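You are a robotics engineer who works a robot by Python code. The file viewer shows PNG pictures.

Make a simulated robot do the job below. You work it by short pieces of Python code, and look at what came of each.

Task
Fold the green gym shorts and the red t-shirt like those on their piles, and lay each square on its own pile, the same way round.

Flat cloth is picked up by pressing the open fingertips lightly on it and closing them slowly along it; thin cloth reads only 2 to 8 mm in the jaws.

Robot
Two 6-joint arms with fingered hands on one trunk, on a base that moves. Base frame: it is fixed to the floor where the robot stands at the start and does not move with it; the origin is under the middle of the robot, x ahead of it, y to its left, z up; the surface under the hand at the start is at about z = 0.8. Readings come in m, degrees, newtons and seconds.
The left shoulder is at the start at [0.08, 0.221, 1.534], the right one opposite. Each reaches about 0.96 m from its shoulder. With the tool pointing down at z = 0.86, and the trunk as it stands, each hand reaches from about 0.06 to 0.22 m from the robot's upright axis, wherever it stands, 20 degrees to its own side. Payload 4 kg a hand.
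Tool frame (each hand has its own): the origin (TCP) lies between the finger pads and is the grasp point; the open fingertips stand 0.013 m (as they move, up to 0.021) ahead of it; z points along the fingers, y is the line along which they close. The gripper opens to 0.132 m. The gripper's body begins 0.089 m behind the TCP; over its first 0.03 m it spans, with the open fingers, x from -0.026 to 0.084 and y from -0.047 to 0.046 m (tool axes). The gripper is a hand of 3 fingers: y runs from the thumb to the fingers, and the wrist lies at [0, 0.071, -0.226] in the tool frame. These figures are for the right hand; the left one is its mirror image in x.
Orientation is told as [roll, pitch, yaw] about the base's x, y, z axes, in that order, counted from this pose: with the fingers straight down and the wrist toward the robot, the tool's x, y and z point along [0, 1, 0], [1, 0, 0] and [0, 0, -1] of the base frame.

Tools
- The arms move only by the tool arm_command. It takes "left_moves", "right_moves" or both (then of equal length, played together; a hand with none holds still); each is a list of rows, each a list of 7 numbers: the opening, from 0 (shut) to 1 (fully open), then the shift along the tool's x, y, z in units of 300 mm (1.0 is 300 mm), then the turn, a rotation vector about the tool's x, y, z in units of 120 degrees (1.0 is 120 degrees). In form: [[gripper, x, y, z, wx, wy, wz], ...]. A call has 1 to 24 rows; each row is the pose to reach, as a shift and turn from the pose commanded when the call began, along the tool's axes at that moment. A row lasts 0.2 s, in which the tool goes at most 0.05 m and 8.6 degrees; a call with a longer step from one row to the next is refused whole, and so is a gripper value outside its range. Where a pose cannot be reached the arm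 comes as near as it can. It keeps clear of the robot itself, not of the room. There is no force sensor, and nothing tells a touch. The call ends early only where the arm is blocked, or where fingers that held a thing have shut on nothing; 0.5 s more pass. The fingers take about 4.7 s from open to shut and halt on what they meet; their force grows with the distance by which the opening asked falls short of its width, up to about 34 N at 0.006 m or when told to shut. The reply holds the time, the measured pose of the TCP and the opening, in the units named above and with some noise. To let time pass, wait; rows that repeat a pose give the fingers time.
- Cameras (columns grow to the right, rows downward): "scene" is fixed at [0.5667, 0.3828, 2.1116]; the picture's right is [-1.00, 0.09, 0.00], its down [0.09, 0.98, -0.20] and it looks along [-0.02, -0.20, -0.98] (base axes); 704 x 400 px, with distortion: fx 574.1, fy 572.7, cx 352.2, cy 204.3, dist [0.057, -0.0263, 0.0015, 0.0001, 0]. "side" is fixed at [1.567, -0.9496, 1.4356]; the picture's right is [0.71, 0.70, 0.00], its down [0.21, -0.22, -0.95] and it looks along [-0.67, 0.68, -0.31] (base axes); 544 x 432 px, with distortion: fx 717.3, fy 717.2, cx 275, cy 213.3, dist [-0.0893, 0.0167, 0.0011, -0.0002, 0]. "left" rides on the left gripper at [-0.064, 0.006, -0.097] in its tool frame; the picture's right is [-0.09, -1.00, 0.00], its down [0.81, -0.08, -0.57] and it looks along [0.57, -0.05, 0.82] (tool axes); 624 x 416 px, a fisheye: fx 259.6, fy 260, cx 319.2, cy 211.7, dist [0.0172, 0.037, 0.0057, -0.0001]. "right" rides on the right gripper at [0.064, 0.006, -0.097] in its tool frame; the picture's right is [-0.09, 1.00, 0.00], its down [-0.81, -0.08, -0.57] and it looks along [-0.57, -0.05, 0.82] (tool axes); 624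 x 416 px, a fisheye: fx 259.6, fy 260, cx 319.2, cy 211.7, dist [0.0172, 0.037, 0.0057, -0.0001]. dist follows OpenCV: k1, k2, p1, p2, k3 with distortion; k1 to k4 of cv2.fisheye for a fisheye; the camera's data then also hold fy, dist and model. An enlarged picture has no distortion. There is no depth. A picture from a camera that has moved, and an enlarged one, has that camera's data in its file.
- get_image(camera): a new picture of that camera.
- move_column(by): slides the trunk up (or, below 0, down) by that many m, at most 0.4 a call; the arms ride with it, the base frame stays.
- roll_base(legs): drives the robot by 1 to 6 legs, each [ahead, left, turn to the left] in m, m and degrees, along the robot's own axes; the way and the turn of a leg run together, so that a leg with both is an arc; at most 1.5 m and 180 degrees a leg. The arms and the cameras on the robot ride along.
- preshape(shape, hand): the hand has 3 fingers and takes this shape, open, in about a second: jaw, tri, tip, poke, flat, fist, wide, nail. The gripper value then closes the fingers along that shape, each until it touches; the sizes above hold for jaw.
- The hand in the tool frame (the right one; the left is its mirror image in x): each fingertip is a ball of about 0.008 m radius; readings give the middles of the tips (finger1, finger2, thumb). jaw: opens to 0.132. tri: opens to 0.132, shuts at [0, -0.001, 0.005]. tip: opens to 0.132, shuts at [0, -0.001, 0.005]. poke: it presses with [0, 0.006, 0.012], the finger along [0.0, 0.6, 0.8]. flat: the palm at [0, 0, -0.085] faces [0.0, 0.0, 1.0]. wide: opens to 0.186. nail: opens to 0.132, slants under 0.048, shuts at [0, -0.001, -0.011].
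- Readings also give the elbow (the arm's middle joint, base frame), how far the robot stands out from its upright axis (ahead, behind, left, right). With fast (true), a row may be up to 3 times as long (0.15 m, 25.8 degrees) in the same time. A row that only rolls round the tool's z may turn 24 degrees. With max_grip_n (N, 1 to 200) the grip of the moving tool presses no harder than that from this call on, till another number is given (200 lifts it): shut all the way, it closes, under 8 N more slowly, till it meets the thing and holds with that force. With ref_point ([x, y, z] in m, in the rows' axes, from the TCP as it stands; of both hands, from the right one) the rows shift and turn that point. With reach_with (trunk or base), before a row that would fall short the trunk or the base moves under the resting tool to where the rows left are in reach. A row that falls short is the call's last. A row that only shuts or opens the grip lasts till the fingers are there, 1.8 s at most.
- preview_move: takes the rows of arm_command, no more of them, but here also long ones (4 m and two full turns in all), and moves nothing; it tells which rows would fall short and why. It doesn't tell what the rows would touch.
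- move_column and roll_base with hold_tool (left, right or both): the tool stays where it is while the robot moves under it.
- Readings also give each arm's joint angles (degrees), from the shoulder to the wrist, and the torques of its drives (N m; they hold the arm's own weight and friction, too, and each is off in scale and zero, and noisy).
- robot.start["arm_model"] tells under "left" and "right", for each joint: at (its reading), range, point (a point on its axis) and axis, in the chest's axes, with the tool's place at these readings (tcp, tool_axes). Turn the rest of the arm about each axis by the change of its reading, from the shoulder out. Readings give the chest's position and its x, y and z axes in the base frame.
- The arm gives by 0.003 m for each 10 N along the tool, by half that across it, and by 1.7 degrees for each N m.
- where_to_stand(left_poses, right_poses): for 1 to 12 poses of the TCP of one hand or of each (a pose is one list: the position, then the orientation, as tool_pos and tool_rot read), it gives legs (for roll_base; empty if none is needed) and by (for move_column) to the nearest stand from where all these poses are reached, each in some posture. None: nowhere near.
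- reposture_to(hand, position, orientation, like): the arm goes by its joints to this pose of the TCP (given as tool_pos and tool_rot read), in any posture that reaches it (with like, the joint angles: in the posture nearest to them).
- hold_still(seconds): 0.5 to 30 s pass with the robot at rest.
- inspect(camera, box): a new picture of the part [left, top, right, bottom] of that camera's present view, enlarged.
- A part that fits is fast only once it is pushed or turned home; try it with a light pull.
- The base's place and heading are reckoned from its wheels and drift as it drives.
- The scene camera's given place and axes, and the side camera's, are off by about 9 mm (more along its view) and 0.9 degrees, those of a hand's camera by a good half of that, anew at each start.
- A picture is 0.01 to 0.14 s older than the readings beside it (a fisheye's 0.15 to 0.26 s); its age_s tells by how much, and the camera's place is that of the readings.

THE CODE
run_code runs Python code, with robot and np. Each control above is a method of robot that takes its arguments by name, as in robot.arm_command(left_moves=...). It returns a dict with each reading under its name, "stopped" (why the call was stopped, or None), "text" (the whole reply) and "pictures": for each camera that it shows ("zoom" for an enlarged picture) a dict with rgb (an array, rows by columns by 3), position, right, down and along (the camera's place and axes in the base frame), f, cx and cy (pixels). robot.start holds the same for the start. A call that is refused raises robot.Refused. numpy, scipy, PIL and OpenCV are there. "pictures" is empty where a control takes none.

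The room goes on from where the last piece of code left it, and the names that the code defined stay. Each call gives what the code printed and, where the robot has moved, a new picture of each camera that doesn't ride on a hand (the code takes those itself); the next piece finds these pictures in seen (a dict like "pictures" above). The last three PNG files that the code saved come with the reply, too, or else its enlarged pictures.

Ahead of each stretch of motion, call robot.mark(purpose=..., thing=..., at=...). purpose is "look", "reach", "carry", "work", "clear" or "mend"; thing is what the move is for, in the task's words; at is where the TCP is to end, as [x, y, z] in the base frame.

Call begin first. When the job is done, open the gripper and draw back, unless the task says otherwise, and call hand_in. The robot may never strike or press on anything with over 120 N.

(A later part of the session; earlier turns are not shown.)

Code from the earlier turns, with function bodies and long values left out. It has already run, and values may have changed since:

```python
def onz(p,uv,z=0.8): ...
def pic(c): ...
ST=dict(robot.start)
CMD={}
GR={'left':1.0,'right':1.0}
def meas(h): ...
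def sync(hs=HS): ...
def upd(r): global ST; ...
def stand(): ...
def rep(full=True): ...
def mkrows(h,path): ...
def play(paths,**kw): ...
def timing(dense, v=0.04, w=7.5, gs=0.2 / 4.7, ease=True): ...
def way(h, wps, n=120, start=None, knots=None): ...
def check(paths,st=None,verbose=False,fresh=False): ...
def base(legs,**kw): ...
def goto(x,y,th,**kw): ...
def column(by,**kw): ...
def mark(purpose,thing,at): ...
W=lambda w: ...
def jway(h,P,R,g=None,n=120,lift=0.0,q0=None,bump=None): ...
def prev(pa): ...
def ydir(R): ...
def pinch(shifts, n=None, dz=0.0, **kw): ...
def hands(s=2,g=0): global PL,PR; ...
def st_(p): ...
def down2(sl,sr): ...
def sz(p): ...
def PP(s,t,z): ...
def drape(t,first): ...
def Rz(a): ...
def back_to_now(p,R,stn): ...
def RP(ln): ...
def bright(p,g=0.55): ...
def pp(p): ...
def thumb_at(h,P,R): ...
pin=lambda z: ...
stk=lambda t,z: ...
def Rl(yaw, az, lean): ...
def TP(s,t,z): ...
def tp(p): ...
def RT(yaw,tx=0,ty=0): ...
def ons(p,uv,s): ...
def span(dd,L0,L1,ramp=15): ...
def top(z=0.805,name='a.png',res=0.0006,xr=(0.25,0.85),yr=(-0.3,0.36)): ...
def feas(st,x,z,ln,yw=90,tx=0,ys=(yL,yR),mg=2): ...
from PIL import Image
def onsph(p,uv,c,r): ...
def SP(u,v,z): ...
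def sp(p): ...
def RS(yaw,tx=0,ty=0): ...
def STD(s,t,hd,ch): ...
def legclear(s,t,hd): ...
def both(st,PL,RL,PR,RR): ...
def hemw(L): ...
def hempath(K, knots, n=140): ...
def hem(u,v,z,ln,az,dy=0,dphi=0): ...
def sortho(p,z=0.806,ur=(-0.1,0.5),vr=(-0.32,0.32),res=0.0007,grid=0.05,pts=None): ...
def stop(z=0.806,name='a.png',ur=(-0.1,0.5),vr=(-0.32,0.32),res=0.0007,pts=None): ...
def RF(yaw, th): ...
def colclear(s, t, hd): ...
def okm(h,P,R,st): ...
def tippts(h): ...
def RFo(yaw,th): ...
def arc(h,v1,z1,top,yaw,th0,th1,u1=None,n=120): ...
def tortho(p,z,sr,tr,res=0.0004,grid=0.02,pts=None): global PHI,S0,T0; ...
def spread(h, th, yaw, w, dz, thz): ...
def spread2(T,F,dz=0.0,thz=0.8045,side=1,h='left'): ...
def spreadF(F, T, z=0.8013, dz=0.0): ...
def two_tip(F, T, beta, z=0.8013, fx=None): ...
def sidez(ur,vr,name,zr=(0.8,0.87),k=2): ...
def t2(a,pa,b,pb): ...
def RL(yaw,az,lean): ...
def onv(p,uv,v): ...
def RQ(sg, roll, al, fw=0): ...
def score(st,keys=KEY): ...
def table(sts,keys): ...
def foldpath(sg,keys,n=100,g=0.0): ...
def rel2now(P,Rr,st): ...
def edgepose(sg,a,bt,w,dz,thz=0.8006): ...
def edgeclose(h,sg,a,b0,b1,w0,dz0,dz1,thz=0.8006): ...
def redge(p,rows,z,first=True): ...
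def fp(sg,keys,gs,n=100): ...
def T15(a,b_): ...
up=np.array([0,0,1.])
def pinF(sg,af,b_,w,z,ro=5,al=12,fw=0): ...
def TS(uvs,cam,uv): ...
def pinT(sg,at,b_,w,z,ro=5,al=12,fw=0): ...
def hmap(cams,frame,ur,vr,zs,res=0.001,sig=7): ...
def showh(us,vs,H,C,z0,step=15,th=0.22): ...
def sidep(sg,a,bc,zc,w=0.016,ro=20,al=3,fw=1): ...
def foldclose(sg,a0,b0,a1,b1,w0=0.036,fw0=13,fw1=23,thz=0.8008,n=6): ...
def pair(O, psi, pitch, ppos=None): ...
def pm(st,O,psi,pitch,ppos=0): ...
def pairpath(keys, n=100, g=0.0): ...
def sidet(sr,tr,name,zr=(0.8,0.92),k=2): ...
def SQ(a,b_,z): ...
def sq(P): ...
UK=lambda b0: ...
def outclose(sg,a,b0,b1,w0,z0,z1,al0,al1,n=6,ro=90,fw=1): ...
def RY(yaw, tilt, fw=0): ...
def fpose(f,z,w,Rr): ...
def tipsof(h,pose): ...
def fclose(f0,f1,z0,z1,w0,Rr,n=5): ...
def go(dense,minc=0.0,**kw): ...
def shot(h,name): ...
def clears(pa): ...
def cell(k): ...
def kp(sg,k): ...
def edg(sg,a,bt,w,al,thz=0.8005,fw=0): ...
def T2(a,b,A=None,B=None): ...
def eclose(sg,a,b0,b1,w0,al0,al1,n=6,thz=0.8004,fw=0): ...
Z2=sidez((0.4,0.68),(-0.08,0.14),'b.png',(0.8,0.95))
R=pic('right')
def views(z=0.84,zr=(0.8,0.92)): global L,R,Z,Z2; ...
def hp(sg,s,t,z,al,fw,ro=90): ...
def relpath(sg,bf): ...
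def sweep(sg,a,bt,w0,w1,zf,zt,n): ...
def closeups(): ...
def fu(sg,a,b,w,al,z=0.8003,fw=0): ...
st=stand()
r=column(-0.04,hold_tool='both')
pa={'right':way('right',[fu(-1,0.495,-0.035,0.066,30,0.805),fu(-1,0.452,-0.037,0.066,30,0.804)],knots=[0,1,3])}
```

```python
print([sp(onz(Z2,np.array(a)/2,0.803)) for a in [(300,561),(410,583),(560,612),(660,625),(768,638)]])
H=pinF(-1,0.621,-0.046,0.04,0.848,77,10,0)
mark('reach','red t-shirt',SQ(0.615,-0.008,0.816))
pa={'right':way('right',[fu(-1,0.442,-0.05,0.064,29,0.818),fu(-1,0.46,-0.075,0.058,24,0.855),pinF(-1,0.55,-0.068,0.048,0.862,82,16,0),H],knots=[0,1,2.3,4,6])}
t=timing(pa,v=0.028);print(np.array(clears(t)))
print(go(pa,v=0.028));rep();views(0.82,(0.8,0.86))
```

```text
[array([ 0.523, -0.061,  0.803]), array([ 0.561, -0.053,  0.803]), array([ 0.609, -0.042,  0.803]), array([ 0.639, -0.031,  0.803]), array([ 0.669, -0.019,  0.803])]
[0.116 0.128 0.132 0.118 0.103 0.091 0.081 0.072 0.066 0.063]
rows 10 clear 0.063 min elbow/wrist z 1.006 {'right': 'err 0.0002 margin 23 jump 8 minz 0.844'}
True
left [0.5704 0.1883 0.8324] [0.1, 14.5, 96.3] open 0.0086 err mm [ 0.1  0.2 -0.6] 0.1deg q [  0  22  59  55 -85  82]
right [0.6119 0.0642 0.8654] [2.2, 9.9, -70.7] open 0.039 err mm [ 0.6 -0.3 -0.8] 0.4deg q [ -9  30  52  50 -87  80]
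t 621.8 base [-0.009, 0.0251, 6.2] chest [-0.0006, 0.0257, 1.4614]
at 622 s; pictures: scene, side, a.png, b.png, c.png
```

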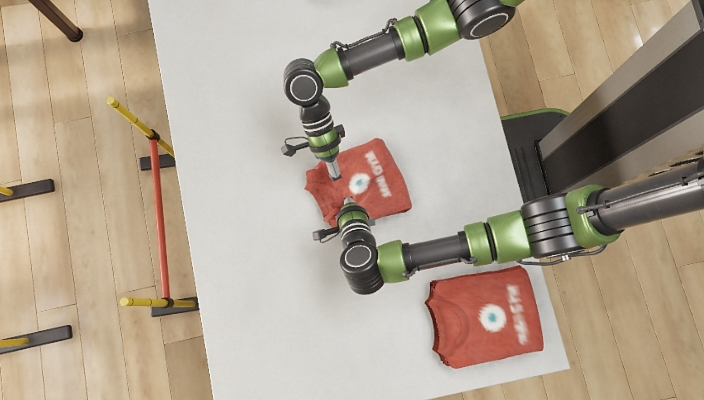

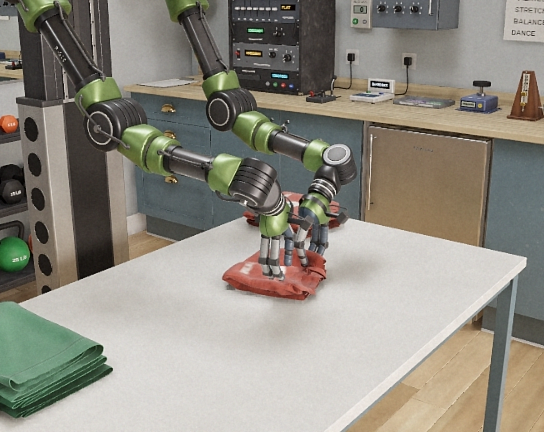

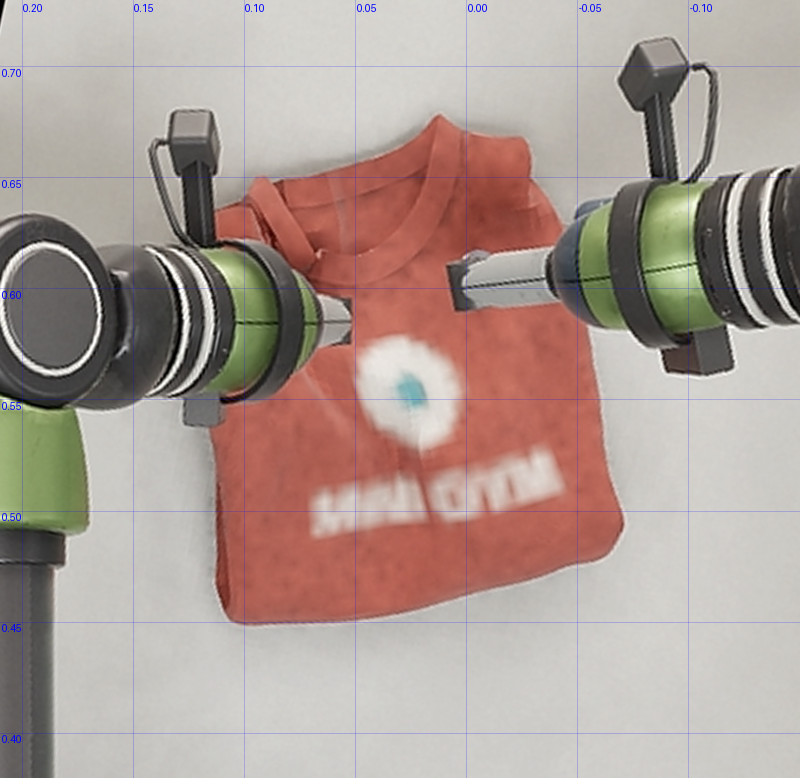

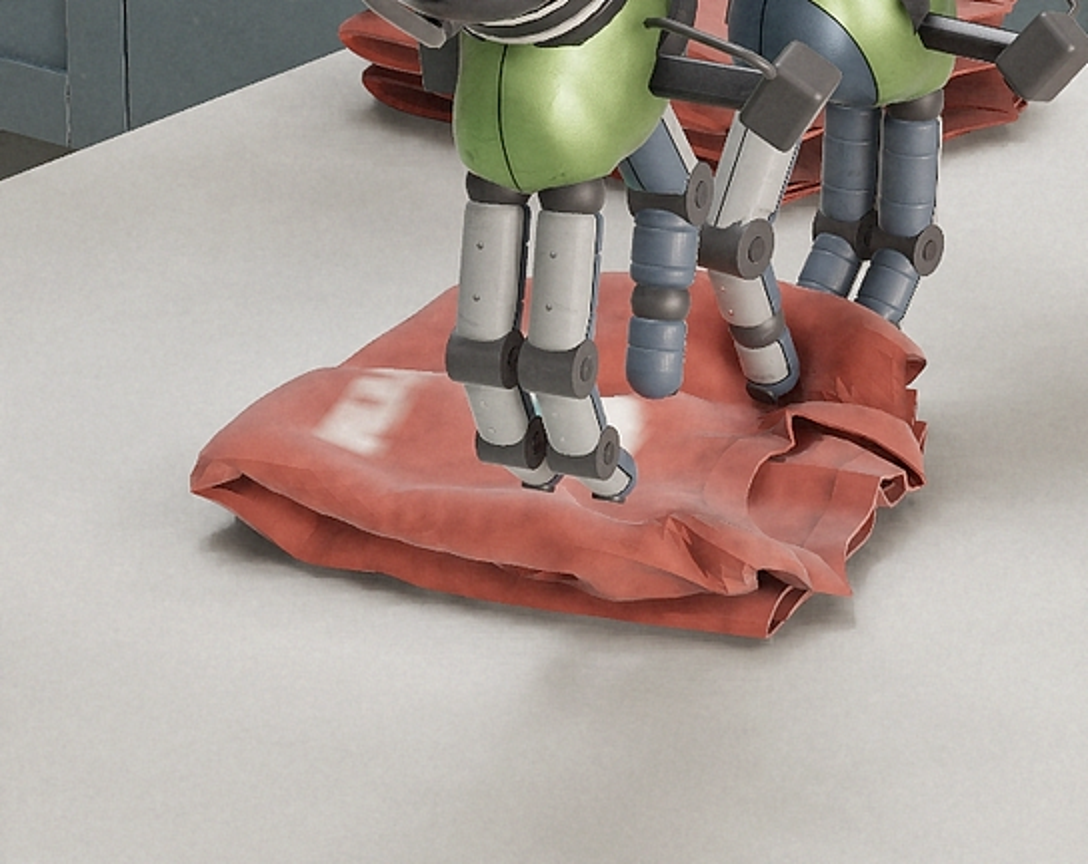

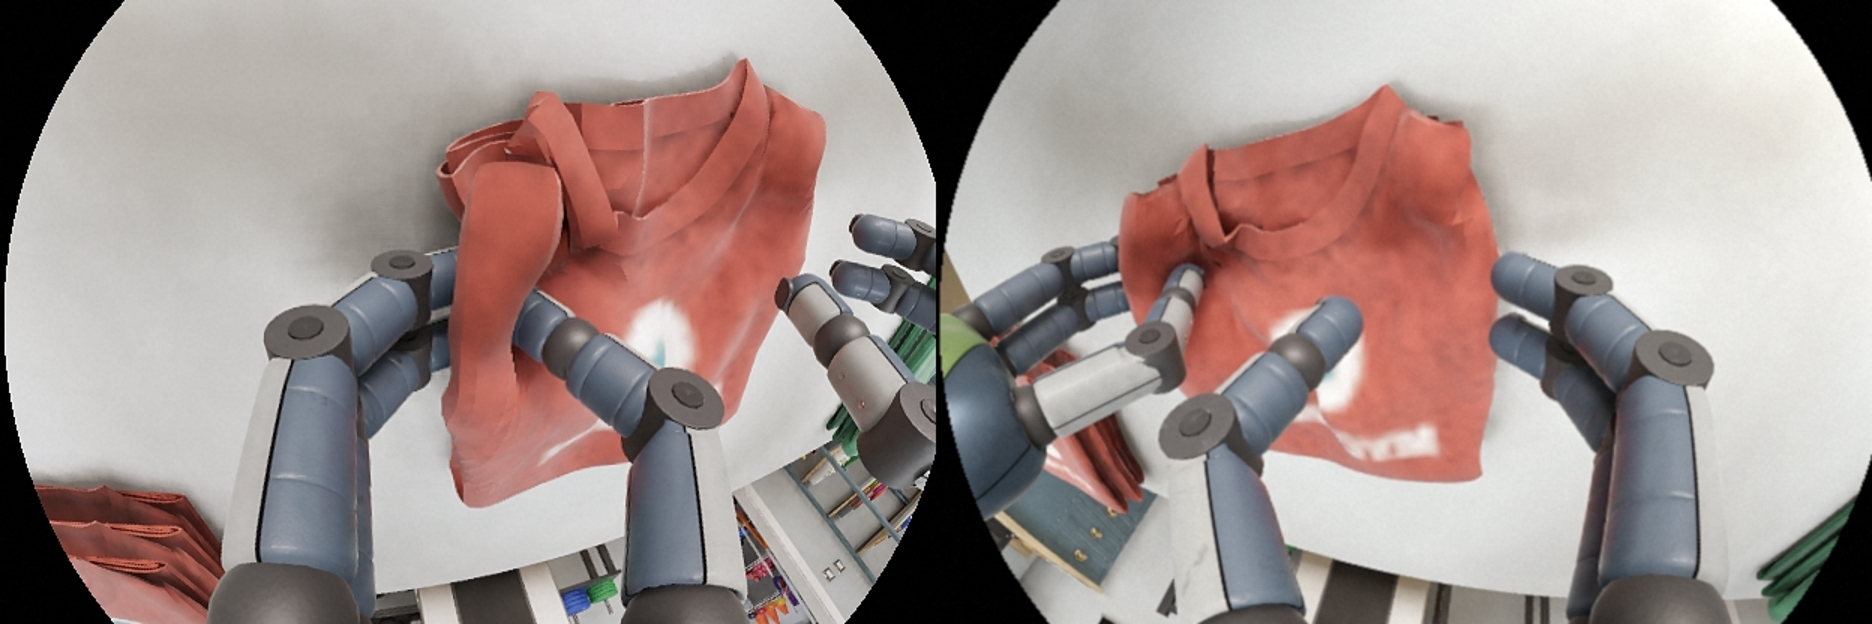

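```python
N=np.array([0.620,-0.038]);m_=np.array([-np.sin(np.radians(19)),np.cos(np.radians(19))]);TH=N+0.042*m_
def sw2(w,zf,zt,dth=0):
    D=w+0.017;al=np.degrees(np.arcsin((zt-zf-0.0015)/D));f=TH+dth*m_-m_*D*np.cos(np.radians(al))
    return fpose(f,zf,w,RY(-71,al))
S0p=sw2(0.041,0.7978,0.8045);print(tipsof('right',S0p))
print(go({'right':way('right',[(S0p[0]+up*0.032,S0p[1],S0p[2]),S0p],knots=[0,1,3])},v=0.011));rep();print(ST['right_fingertips'],tippts('right'))
def cu(ur=(0.58,0.68),vr=(-0.06,0.01)):
    sidez(ur,vr,'a.png',(0.8,0.84));shot('right','b.png')
cu()
```

```text
[array([ 0.636, -0.049,  0.806]), array([ 0.614, -0.057,  0.806]), array([0.606, 0.002, 0.812])]
rows 7 clear 0.063 min elbow/wrist z 1.032 {'right': 'err 0.0002 margin 14 jump 6 minz 0.814'}
True
left [0.5698 0.1882 0.8326] [0.1, 14.5, 96.3] open 0.0086 err mm [-0.5  0.1 -0.4] 0.1deg q [  0  22  59  55 -85  82]
right [0.6155 0.0587 0.8172] [-0.3, 5.7, -64.9] open 0.0412 err mm [2.1 0.4 3.4] 0.7deg q [-10  42  25  46 -80  67]
t 624.2 base [-0.009, 0.025, 6.1] chest [-0.0025, 0.0254, 1.4593]
[[0.0129, 0.0282, 0.0044], [-0.0117, 0.0285, 0.0052], [-0.0005, -0.0297, 0.0043]] [array([ 0.637, -0.049,  0.807]), array([ 0.614, -0.057,  0.806]), array([0.606, 0.002, 0.812])]
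at 624 s; pictures: scene, side, a.png, b.png
```

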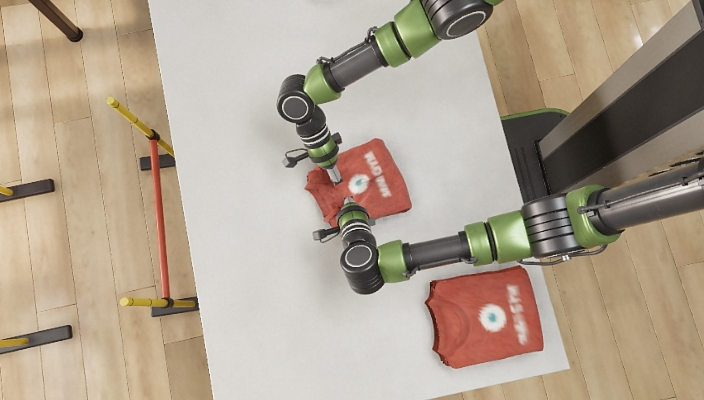

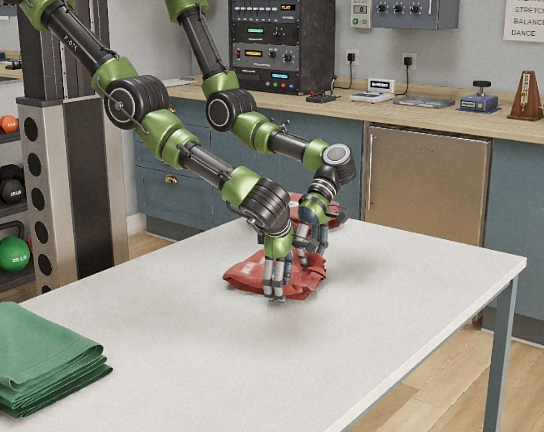

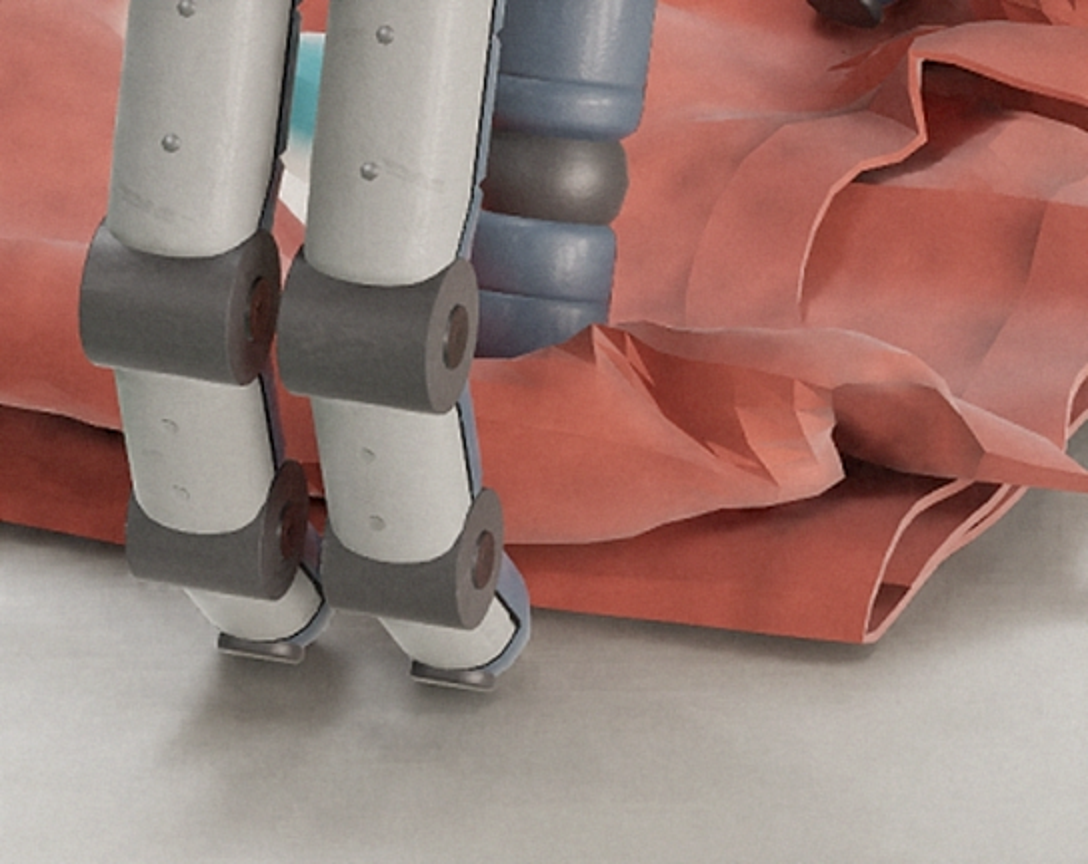

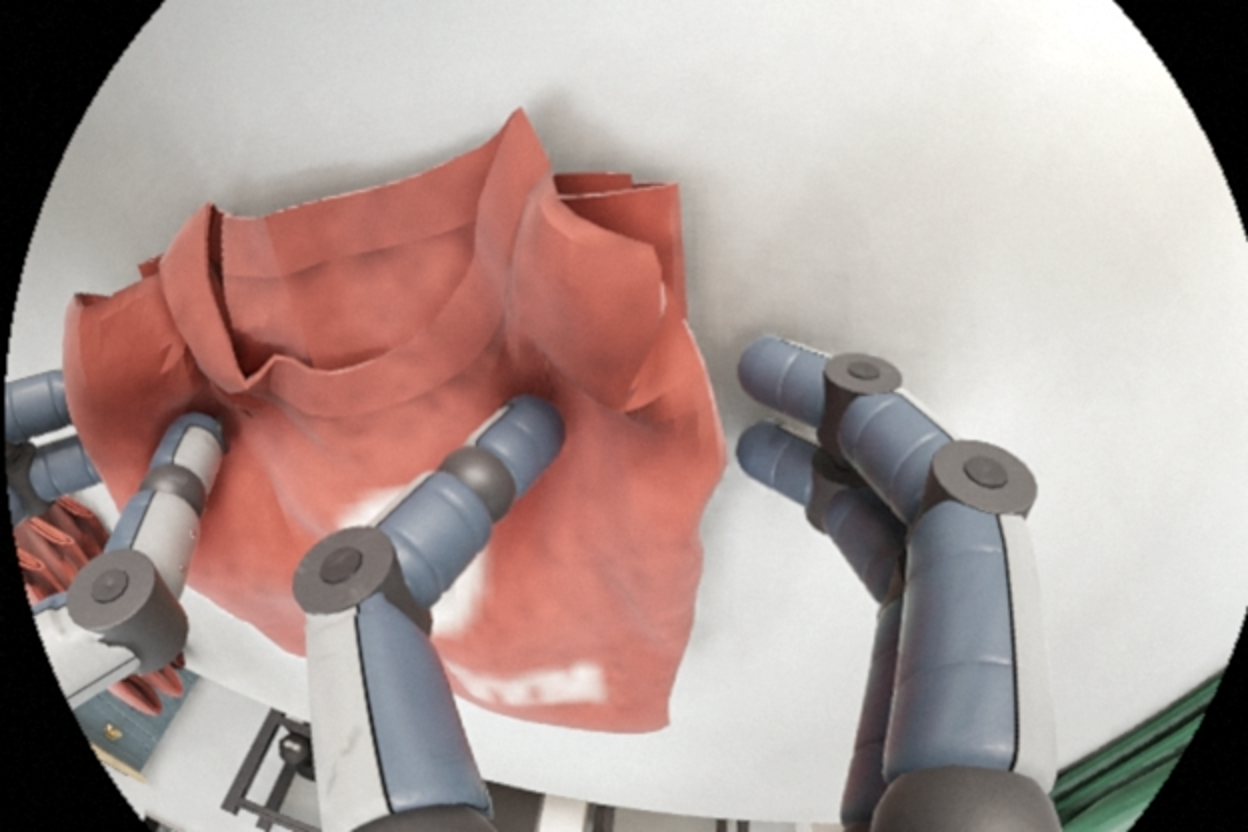

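```python
def realtips(h):
    p,Rr=meas(h);return [sp(a).round(4) for a in np.array(ST[h+'_fingertips'])@Rr.T+p]
print(realtips('right'))
S1p=sw2(0.041,0.7982,0.8015)
print(play({'right':[S1p,S1p]}));rep();print(realtips('right'))
```

```text
[array([ 0.639, -0.048,  0.81 ]), array([ 0.616, -0.056,  0.809]), array([0.608, 0.002, 0.816])]
True
left [0.5695 0.1876 0.8326] [0.0, 14.5, 96.3] open 0.0086 err mm [-0.8 -0.5 -0.4] 0.1deg q [  0  22  59  55 -85  82]
right [0.6153 0.06   0.8182] [0.0, 3.0, -64.4] open 0.0404 err mm [2.  1.5 5.6] 1.2deg q [-11  40  29  43 -80  70]
t 625.4 base [-0.009, 0.0251, 6.2] chest [-0.0033, 0.0254, 1.4592]
[array([ 0.639, -0.047,  0.812]), array([ 0.616, -0.056,  0.812]), array([0.609, 0.003, 0.815])]
at 626 s; pictures: scene, side
```

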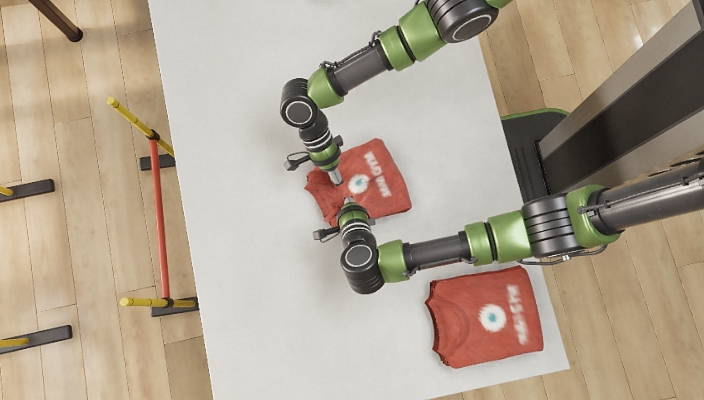

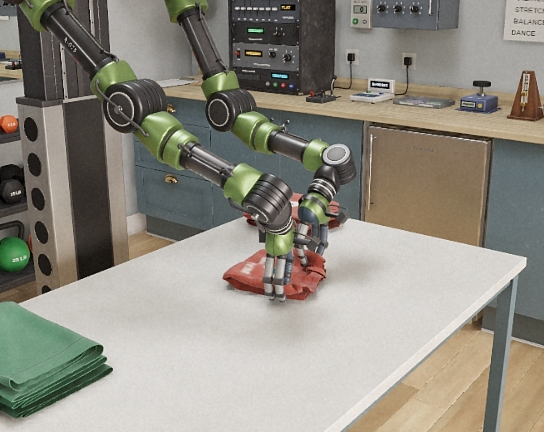

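```python
S1p=sw2(0.041,0.7962,0.8042)
print(play({'right':[S1p,S1p]}));rep()
np.set_printoptions(precision=4);print(np.array(realtips('right')),sp(meas('right')[0]))
def rt(h):
    p,Rr=meas(h);return (np.array(ST[h+'_fingertips'])@Rr.T+p)[:,2].round(4)
print(rt('right'));cu()
```

```text
True
left [0.5696 0.1874 0.8327] [0.0, 14.5, 96.3] open 0.0086 err mm [-0.7 -0.7 -0.3] 0.1deg q [  0  22  59  55 -85  82]
right [0.6163 0.0581 0.8172] [-0.1, 6.9, -64.6] open 0.0398 err mm [ 2.9 -0.1  4.3] 0.5deg q [ -9  44  20  47 -79  64]
t 626.4 base [-0.009, 0.025, 6.1] chest [-0.0031, 0.0252, 1.4592]
[[ 0.64  -0.049  0.809]
 [ 0.617 -0.057  0.809]
 [ 0.609  0.001  0.816]] [ 0.619 -0.027  0.817]
[0.8094 0.8086 0.8158]
at 626 s; pictures: scene, side, a.png, b.png
```

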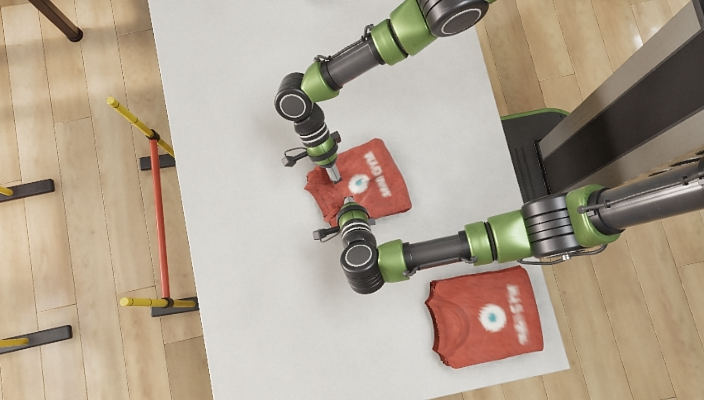

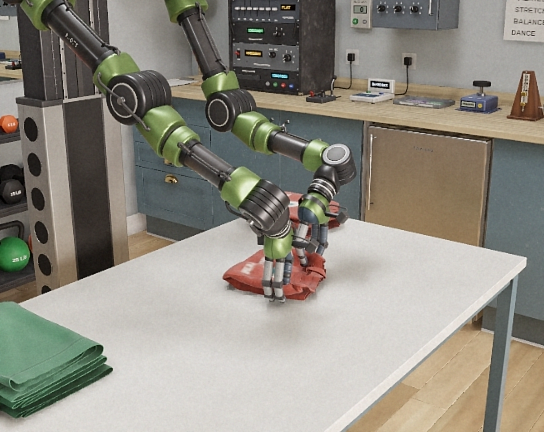

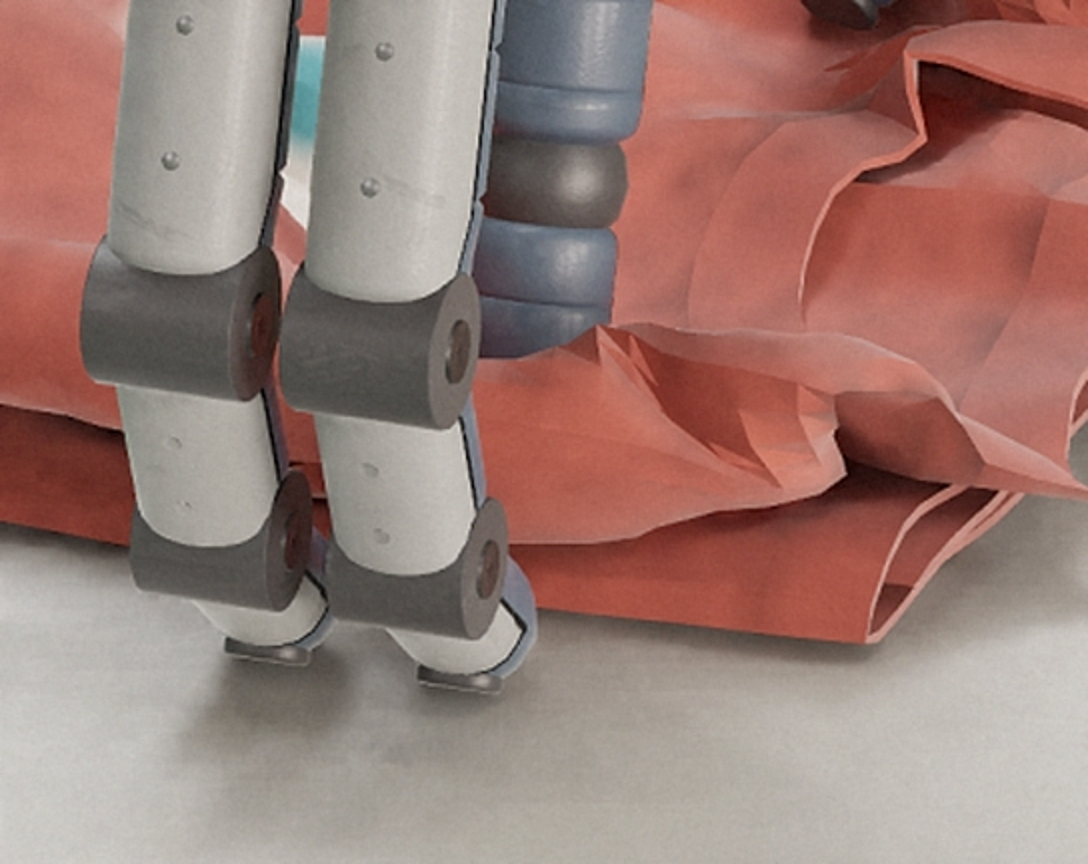

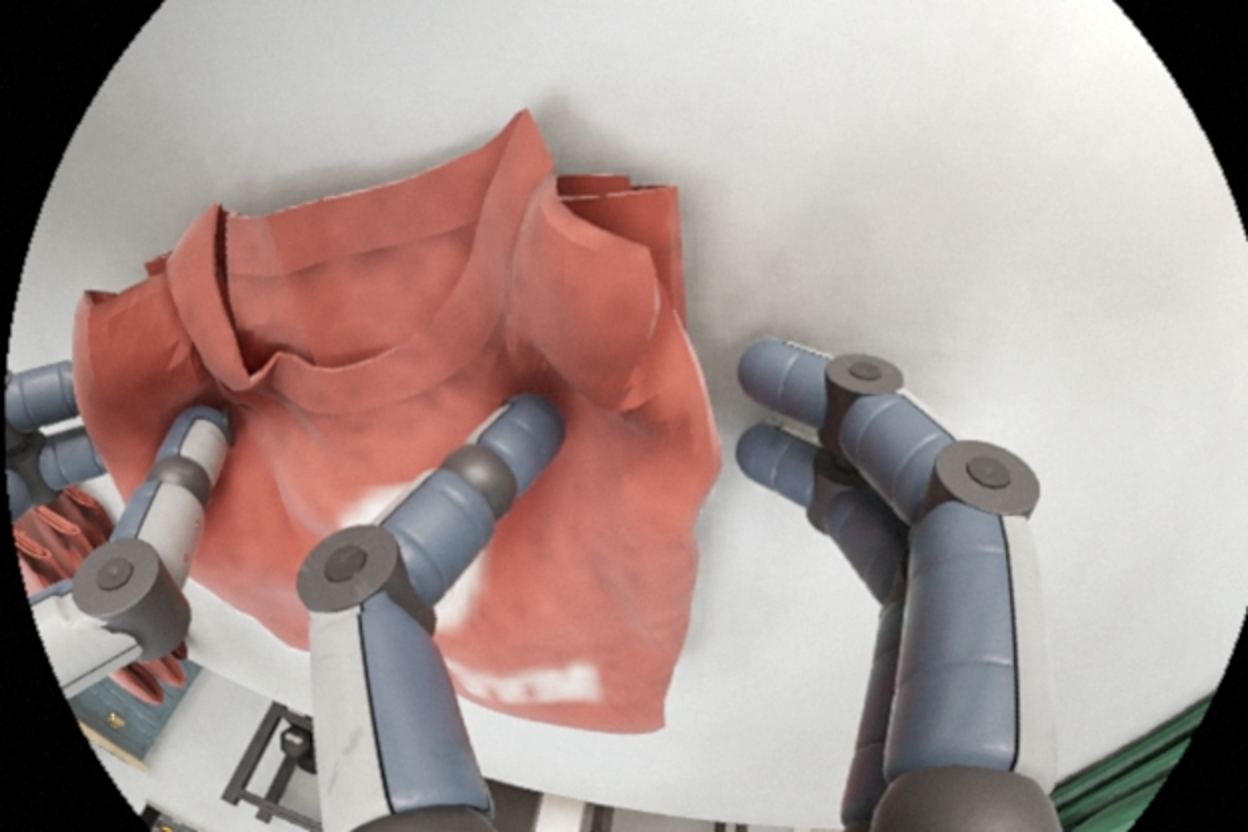

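```python
def sw3(w,zf,zt,yaw,dth=0):
    D=w+0.017;al=np.degrees(np.arcsin((zt-zf-0.0015)/D));mm=-np.array([np.cos(np.radians(yaw)),np.sin(np.radians(yaw))])
    return fpose(TH+dth*m_-mm*D*np.cos(np.radians(al)),zf,w,RY(yaw,al))
Lp=[sw3(w,0.7965,0.8047,y) for w,y in zip([0.037,0.033,0.029,0.025,0.021,0.017,0.017],[-72,-73,-74,-75,-76,-77,-77])]
pa={'right':Lp};check2(pa,verbose=True);print(prev(pa) and play(pa));rep();print(rt('right'),realtips('right'));cu()
```

```text
0 right [0.612 0.06  0.813] [-10  47  12  48 -76  62] 0.002
1 right [0.611 0.061 0.813] [-10  47  12  49 -75  62] 0.001
2 right [0.61  0.063 0.813] [ -9  47  12  50 -75  62] 0.000
3 right [0.609 0.065 0.813] [ -9  45  17  51 -76  64] 0.000
4 right [0.608 0.066 0.813] [ -9  44  18  52 -76  65] 0.000
5 right [0.607 0.068 0.813] [ -9  43  19  53 -76  65] 0.000
6 right [0.607 0.068 0.813] [ -9  43  19  53 -76  65] 0.000
rows 7 clear 0.056 min elbow/wrist z 1.020 {'right': 'err 0.0018 margin 10 jump 8 minz 0.813'}
True
left [0.5698 0.1874 0.8324] [0.1, 14.5, 96.3] open 0.0086 err mm [-0.5 -0.7 -0.6] 0.1deg q [  0  22  59  55 -85  82]
right [0.6106 0.0676 0.8158] [-0.1, 11.5, -70.5] open 0.0146 err mm [ 4.  -0.4  2.7] 0.2deg q [ -9  40  27  53 -79  69]
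t 628.4 base [-0.009, 0.025, 6.1] chest [-0.0021, 0.0252, 1.4592]
[0.8096 0.8095 0.8167] [array([ 0.628, -0.025,  0.81 ]), array([ 0.606, -0.031,  0.81 ]), array([ 0.612, -0.009,  0.817])]
at 629 s; pictures: scene, side, a.png, b.png
```

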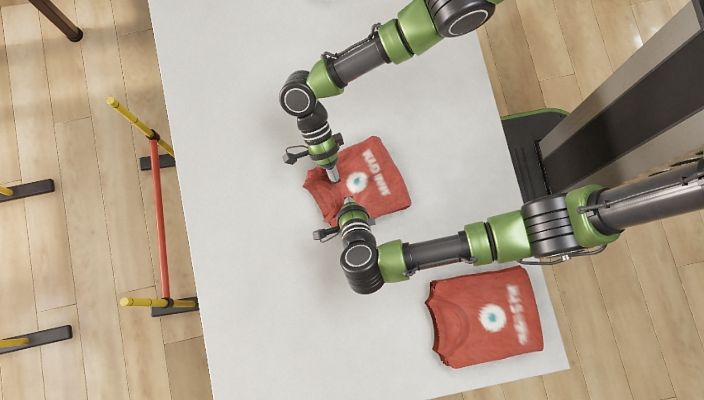

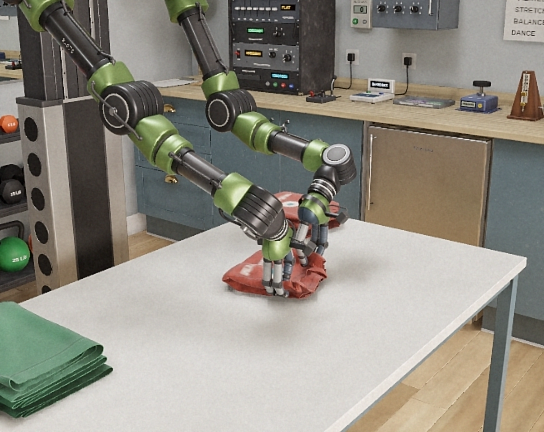

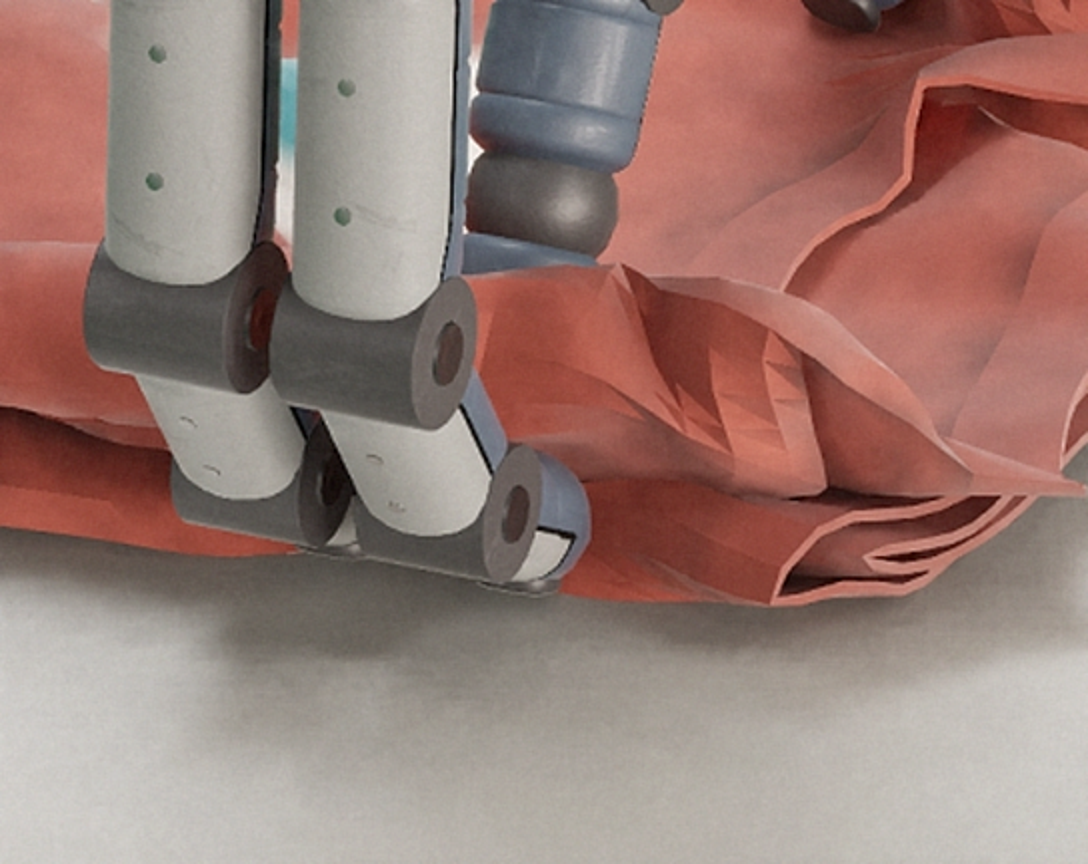

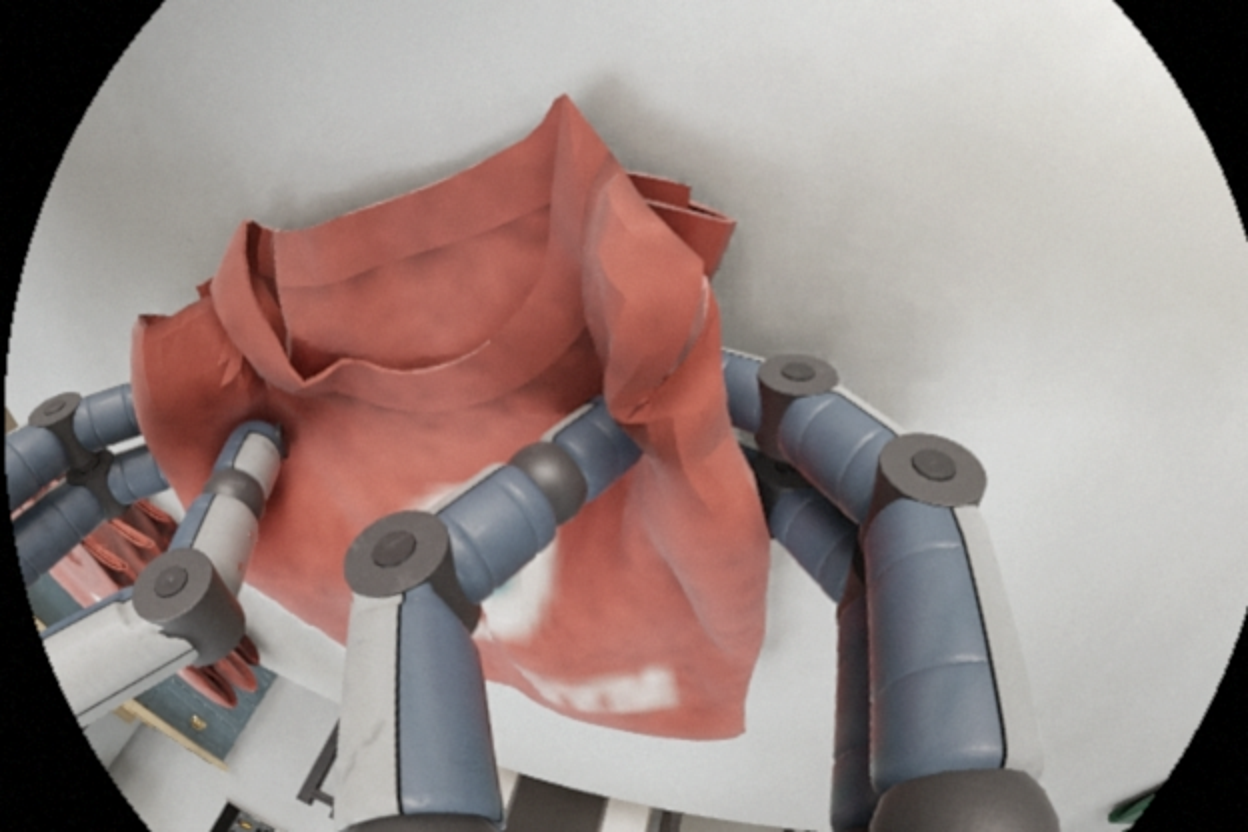

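```python
p,Rr=CMD['right'];mi=SQ(m_[0],m_[1],0)-SQ(0,0,0)
Lp=[(p+0.0015*mi,Rr,W(0.013)),(p+0.003*mi-0.0005*up,Rr,W(0.009)),(p+0.0035*mi-0.0005*up,Rr,0.0)]+[(p+0.0035*mi-0.0005*up,Rr,0.0)]*2
print(play({'right':Lp}));rep();print(rt('right'))
mark('carry','red t-shirt',TP(0.39,0.32,0.875))
print(go({'right':way('right',[(SQ(0.608,-0.02,0.834),RY(-80,15,3),0)])},v=0.007));rep();views(0.83,(0.8,0.87))
```

```text
True
left [0.5699 0.1876 0.8324] [0.1, 14.5, 96.3] open 0.0086 err mm [-0.4 -0.5 -0.6] 0.1deg q [  0  22  59  55 -85  82]
right [0.6091 0.0713 0.8151] [-0.1, 11.6, -70.6] open 0.0124 err mm [4.  0.1 2.5] 0.3deg q [ -9  40  27  53 -79  69]
t 630.0 base [-0.009, 0.0251, 6.2] chest [-0.0017, 0.0254, 1.4592]
[0.8104 0.8102 0.8166]
rows 5 clear 0.054 min elbow/wrist z 1.022 {'right': 'err 0.0000 margin 25 jump 7 minz 0.816'}
True
left [0.5703 0.1874 0.8322] [0.1, 14.5, 96.3] open 0.0086 err mm [ 0.  -0.7 -0.8] 0.1deg q [  0  22  59  55 -85  82]
right [0.6056 0.0635 0.8333] [2.8, 14.3, -72.9] open 0.0116 err mm [ 0.9 -0.4 -0.7] 0.3deg q [ -7  30  46  55 -83  75]
t 631.8 base [-0.009, 0.025, 6.2] chest [-0.0008, 0.0256, 1.4592]
at 632 s; pictures: scene, side, a.png, b.png, c.png
```

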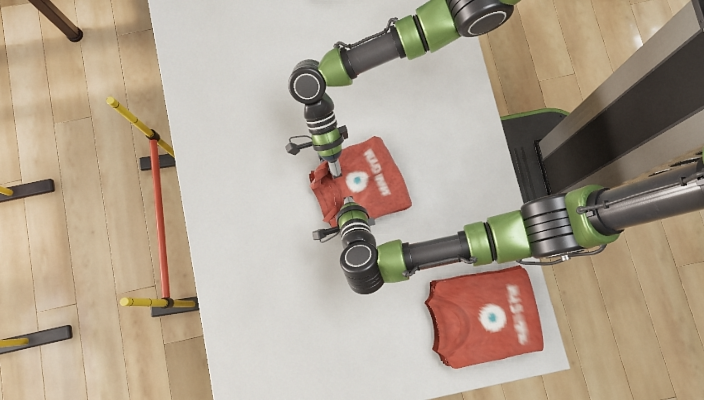

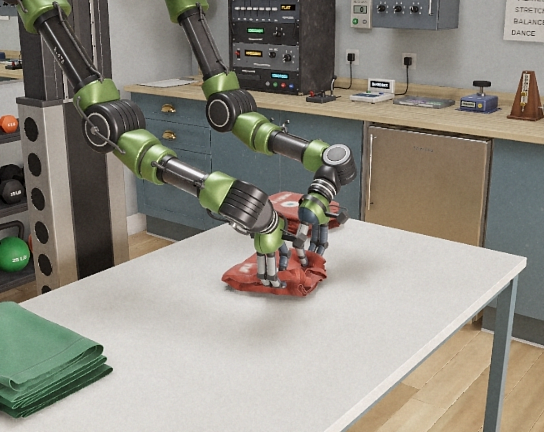

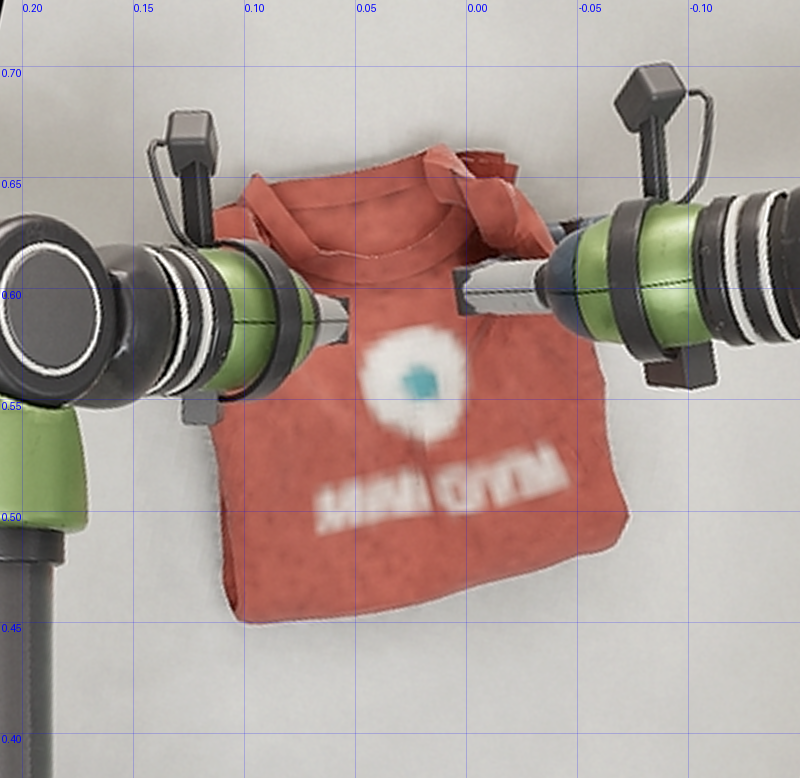

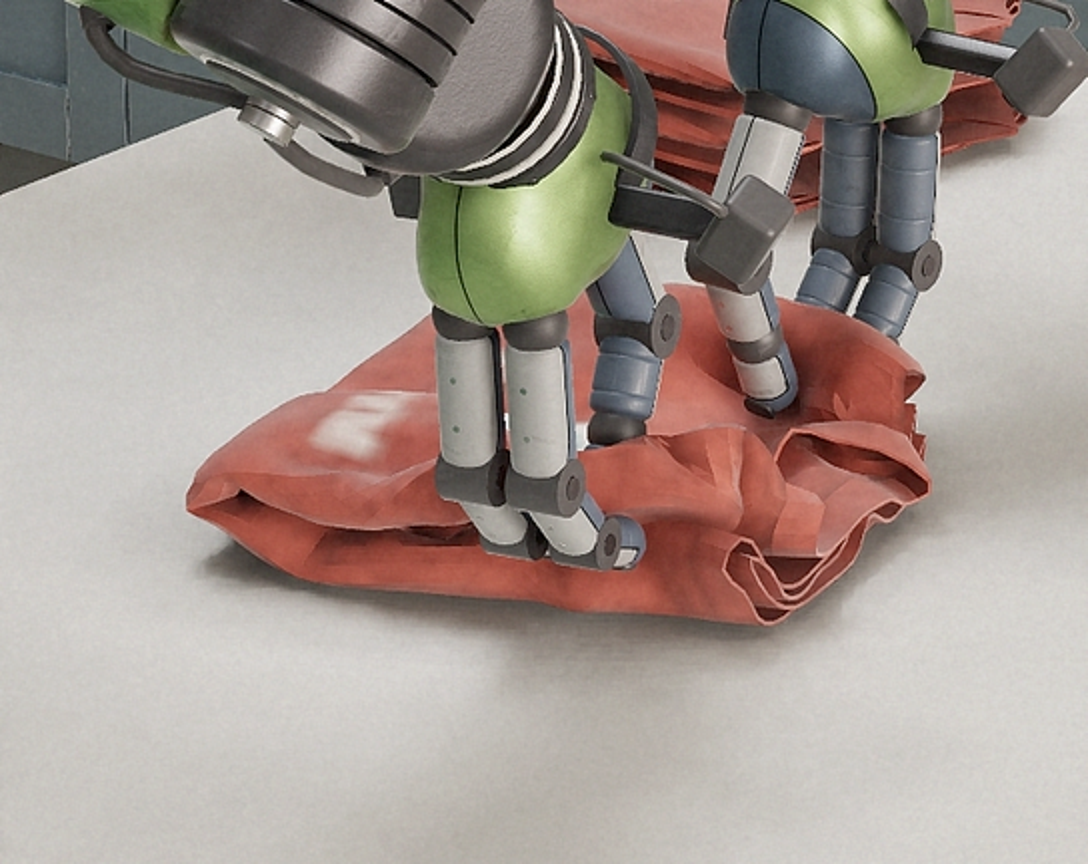

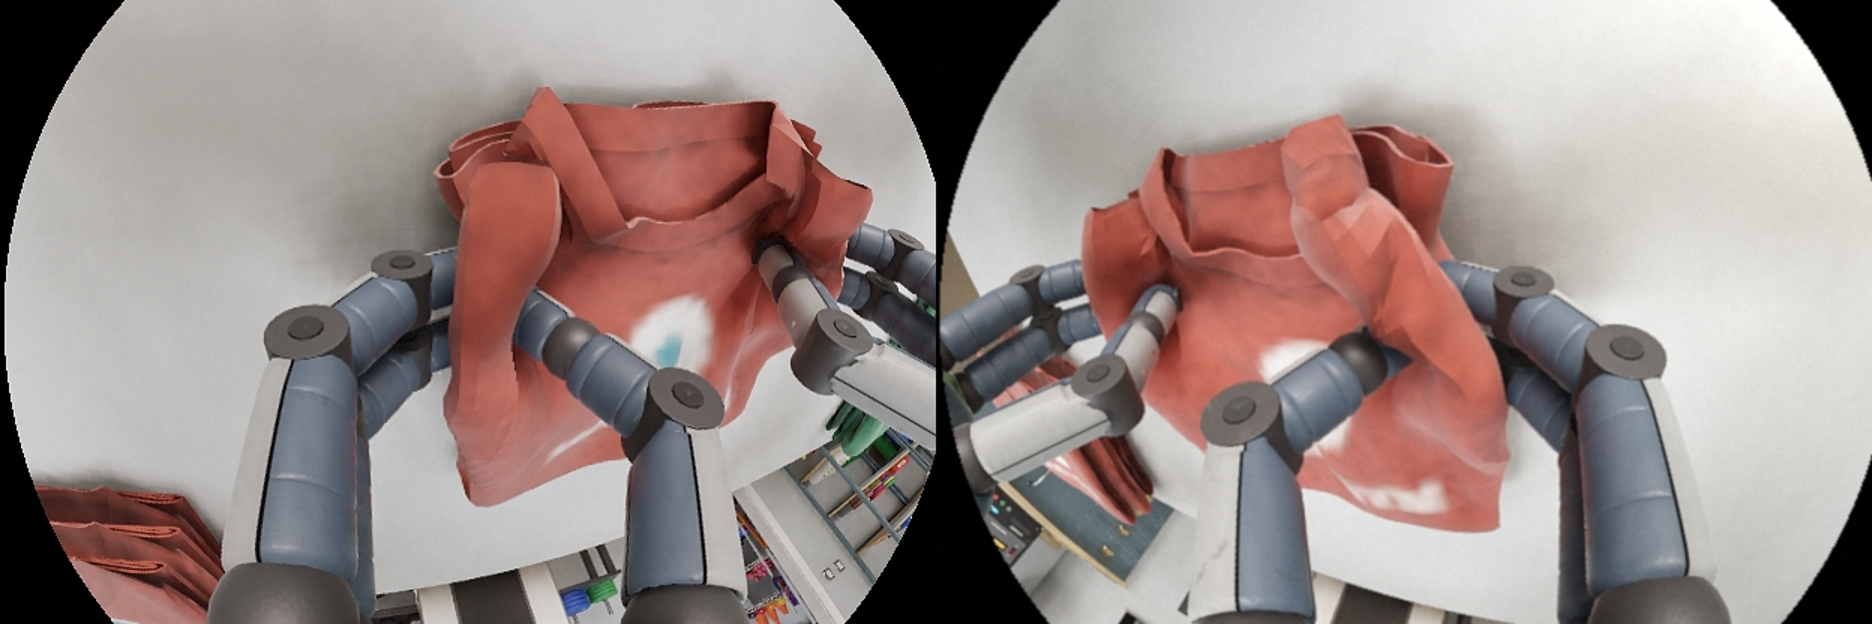

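```python
l0=sq(CMD['left'][0]);r0=sq(CMD['right'][0]);print(l0,r0)
pa={'left':way('left',[(SQ(0.583,0.108,0.865),RQ(1,90,20,13),0),(SQ(0.555,0.110,0.912),RQ(1,90,23,29),0),(SQ(0.515,0.111,0.948),RQ(1,90,24,42),0)]),
    'right':way('right',[(SQ(0.592,-0.021,0.865),RQ(-1,86,20,14),0),(SQ(0.558,-0.021,0.912),RQ(-1,89,23,29),0),(SQ(0.515,-0.020,0.948),RQ(-1,90,24,42),0)])}
ok=go(pa,v=0.018,w=5);print(ok);rep()
def sv(ur,vr,zr,name='b.png'): return sidez(ur,vr,name,zr)
Z2=sv((0.42,0.6),(-0.08,0.14),(0.8,1.0));L=pic('left');R=pic('right');Image.fromarray(np.hstack([L['rgb'],R['rgb']])).resize((1872,624),Image.BICUBIC).save('c.png')
```

```text
[0.588 0.107 0.833] [ 0.608 -0.02   0.834]
rows 11 clear 0.059 min elbow/wrist z 1.036 {'left': 'err 0.0002 margin 30 jump 6 minz 0.837', 'right': 'err 0.0001 margin 33 jump 10 minz 0.838'}
True
left [0.4968 0.183  0.9475] [-44.9, 17.7, 80.0] open 0.0084 err mm [-0.6 -0.5 -0.5] 0.4deg q [  7 -10 106  70 -81  54]
right [0.5126 0.0531 0.9477] [44.4, 17.7, -67.2] open 0.0112 err mm [ 0.3 -0.2 -0.3] 0.3deg q [ -6  -9 105  67 -69  59]
t 635.0 base [-0.009, 0.025, 6.2] chest [-0.0032, 0.0252, 1.4592]
at 636 s; pictures: scene, side, b.png, c.png
```

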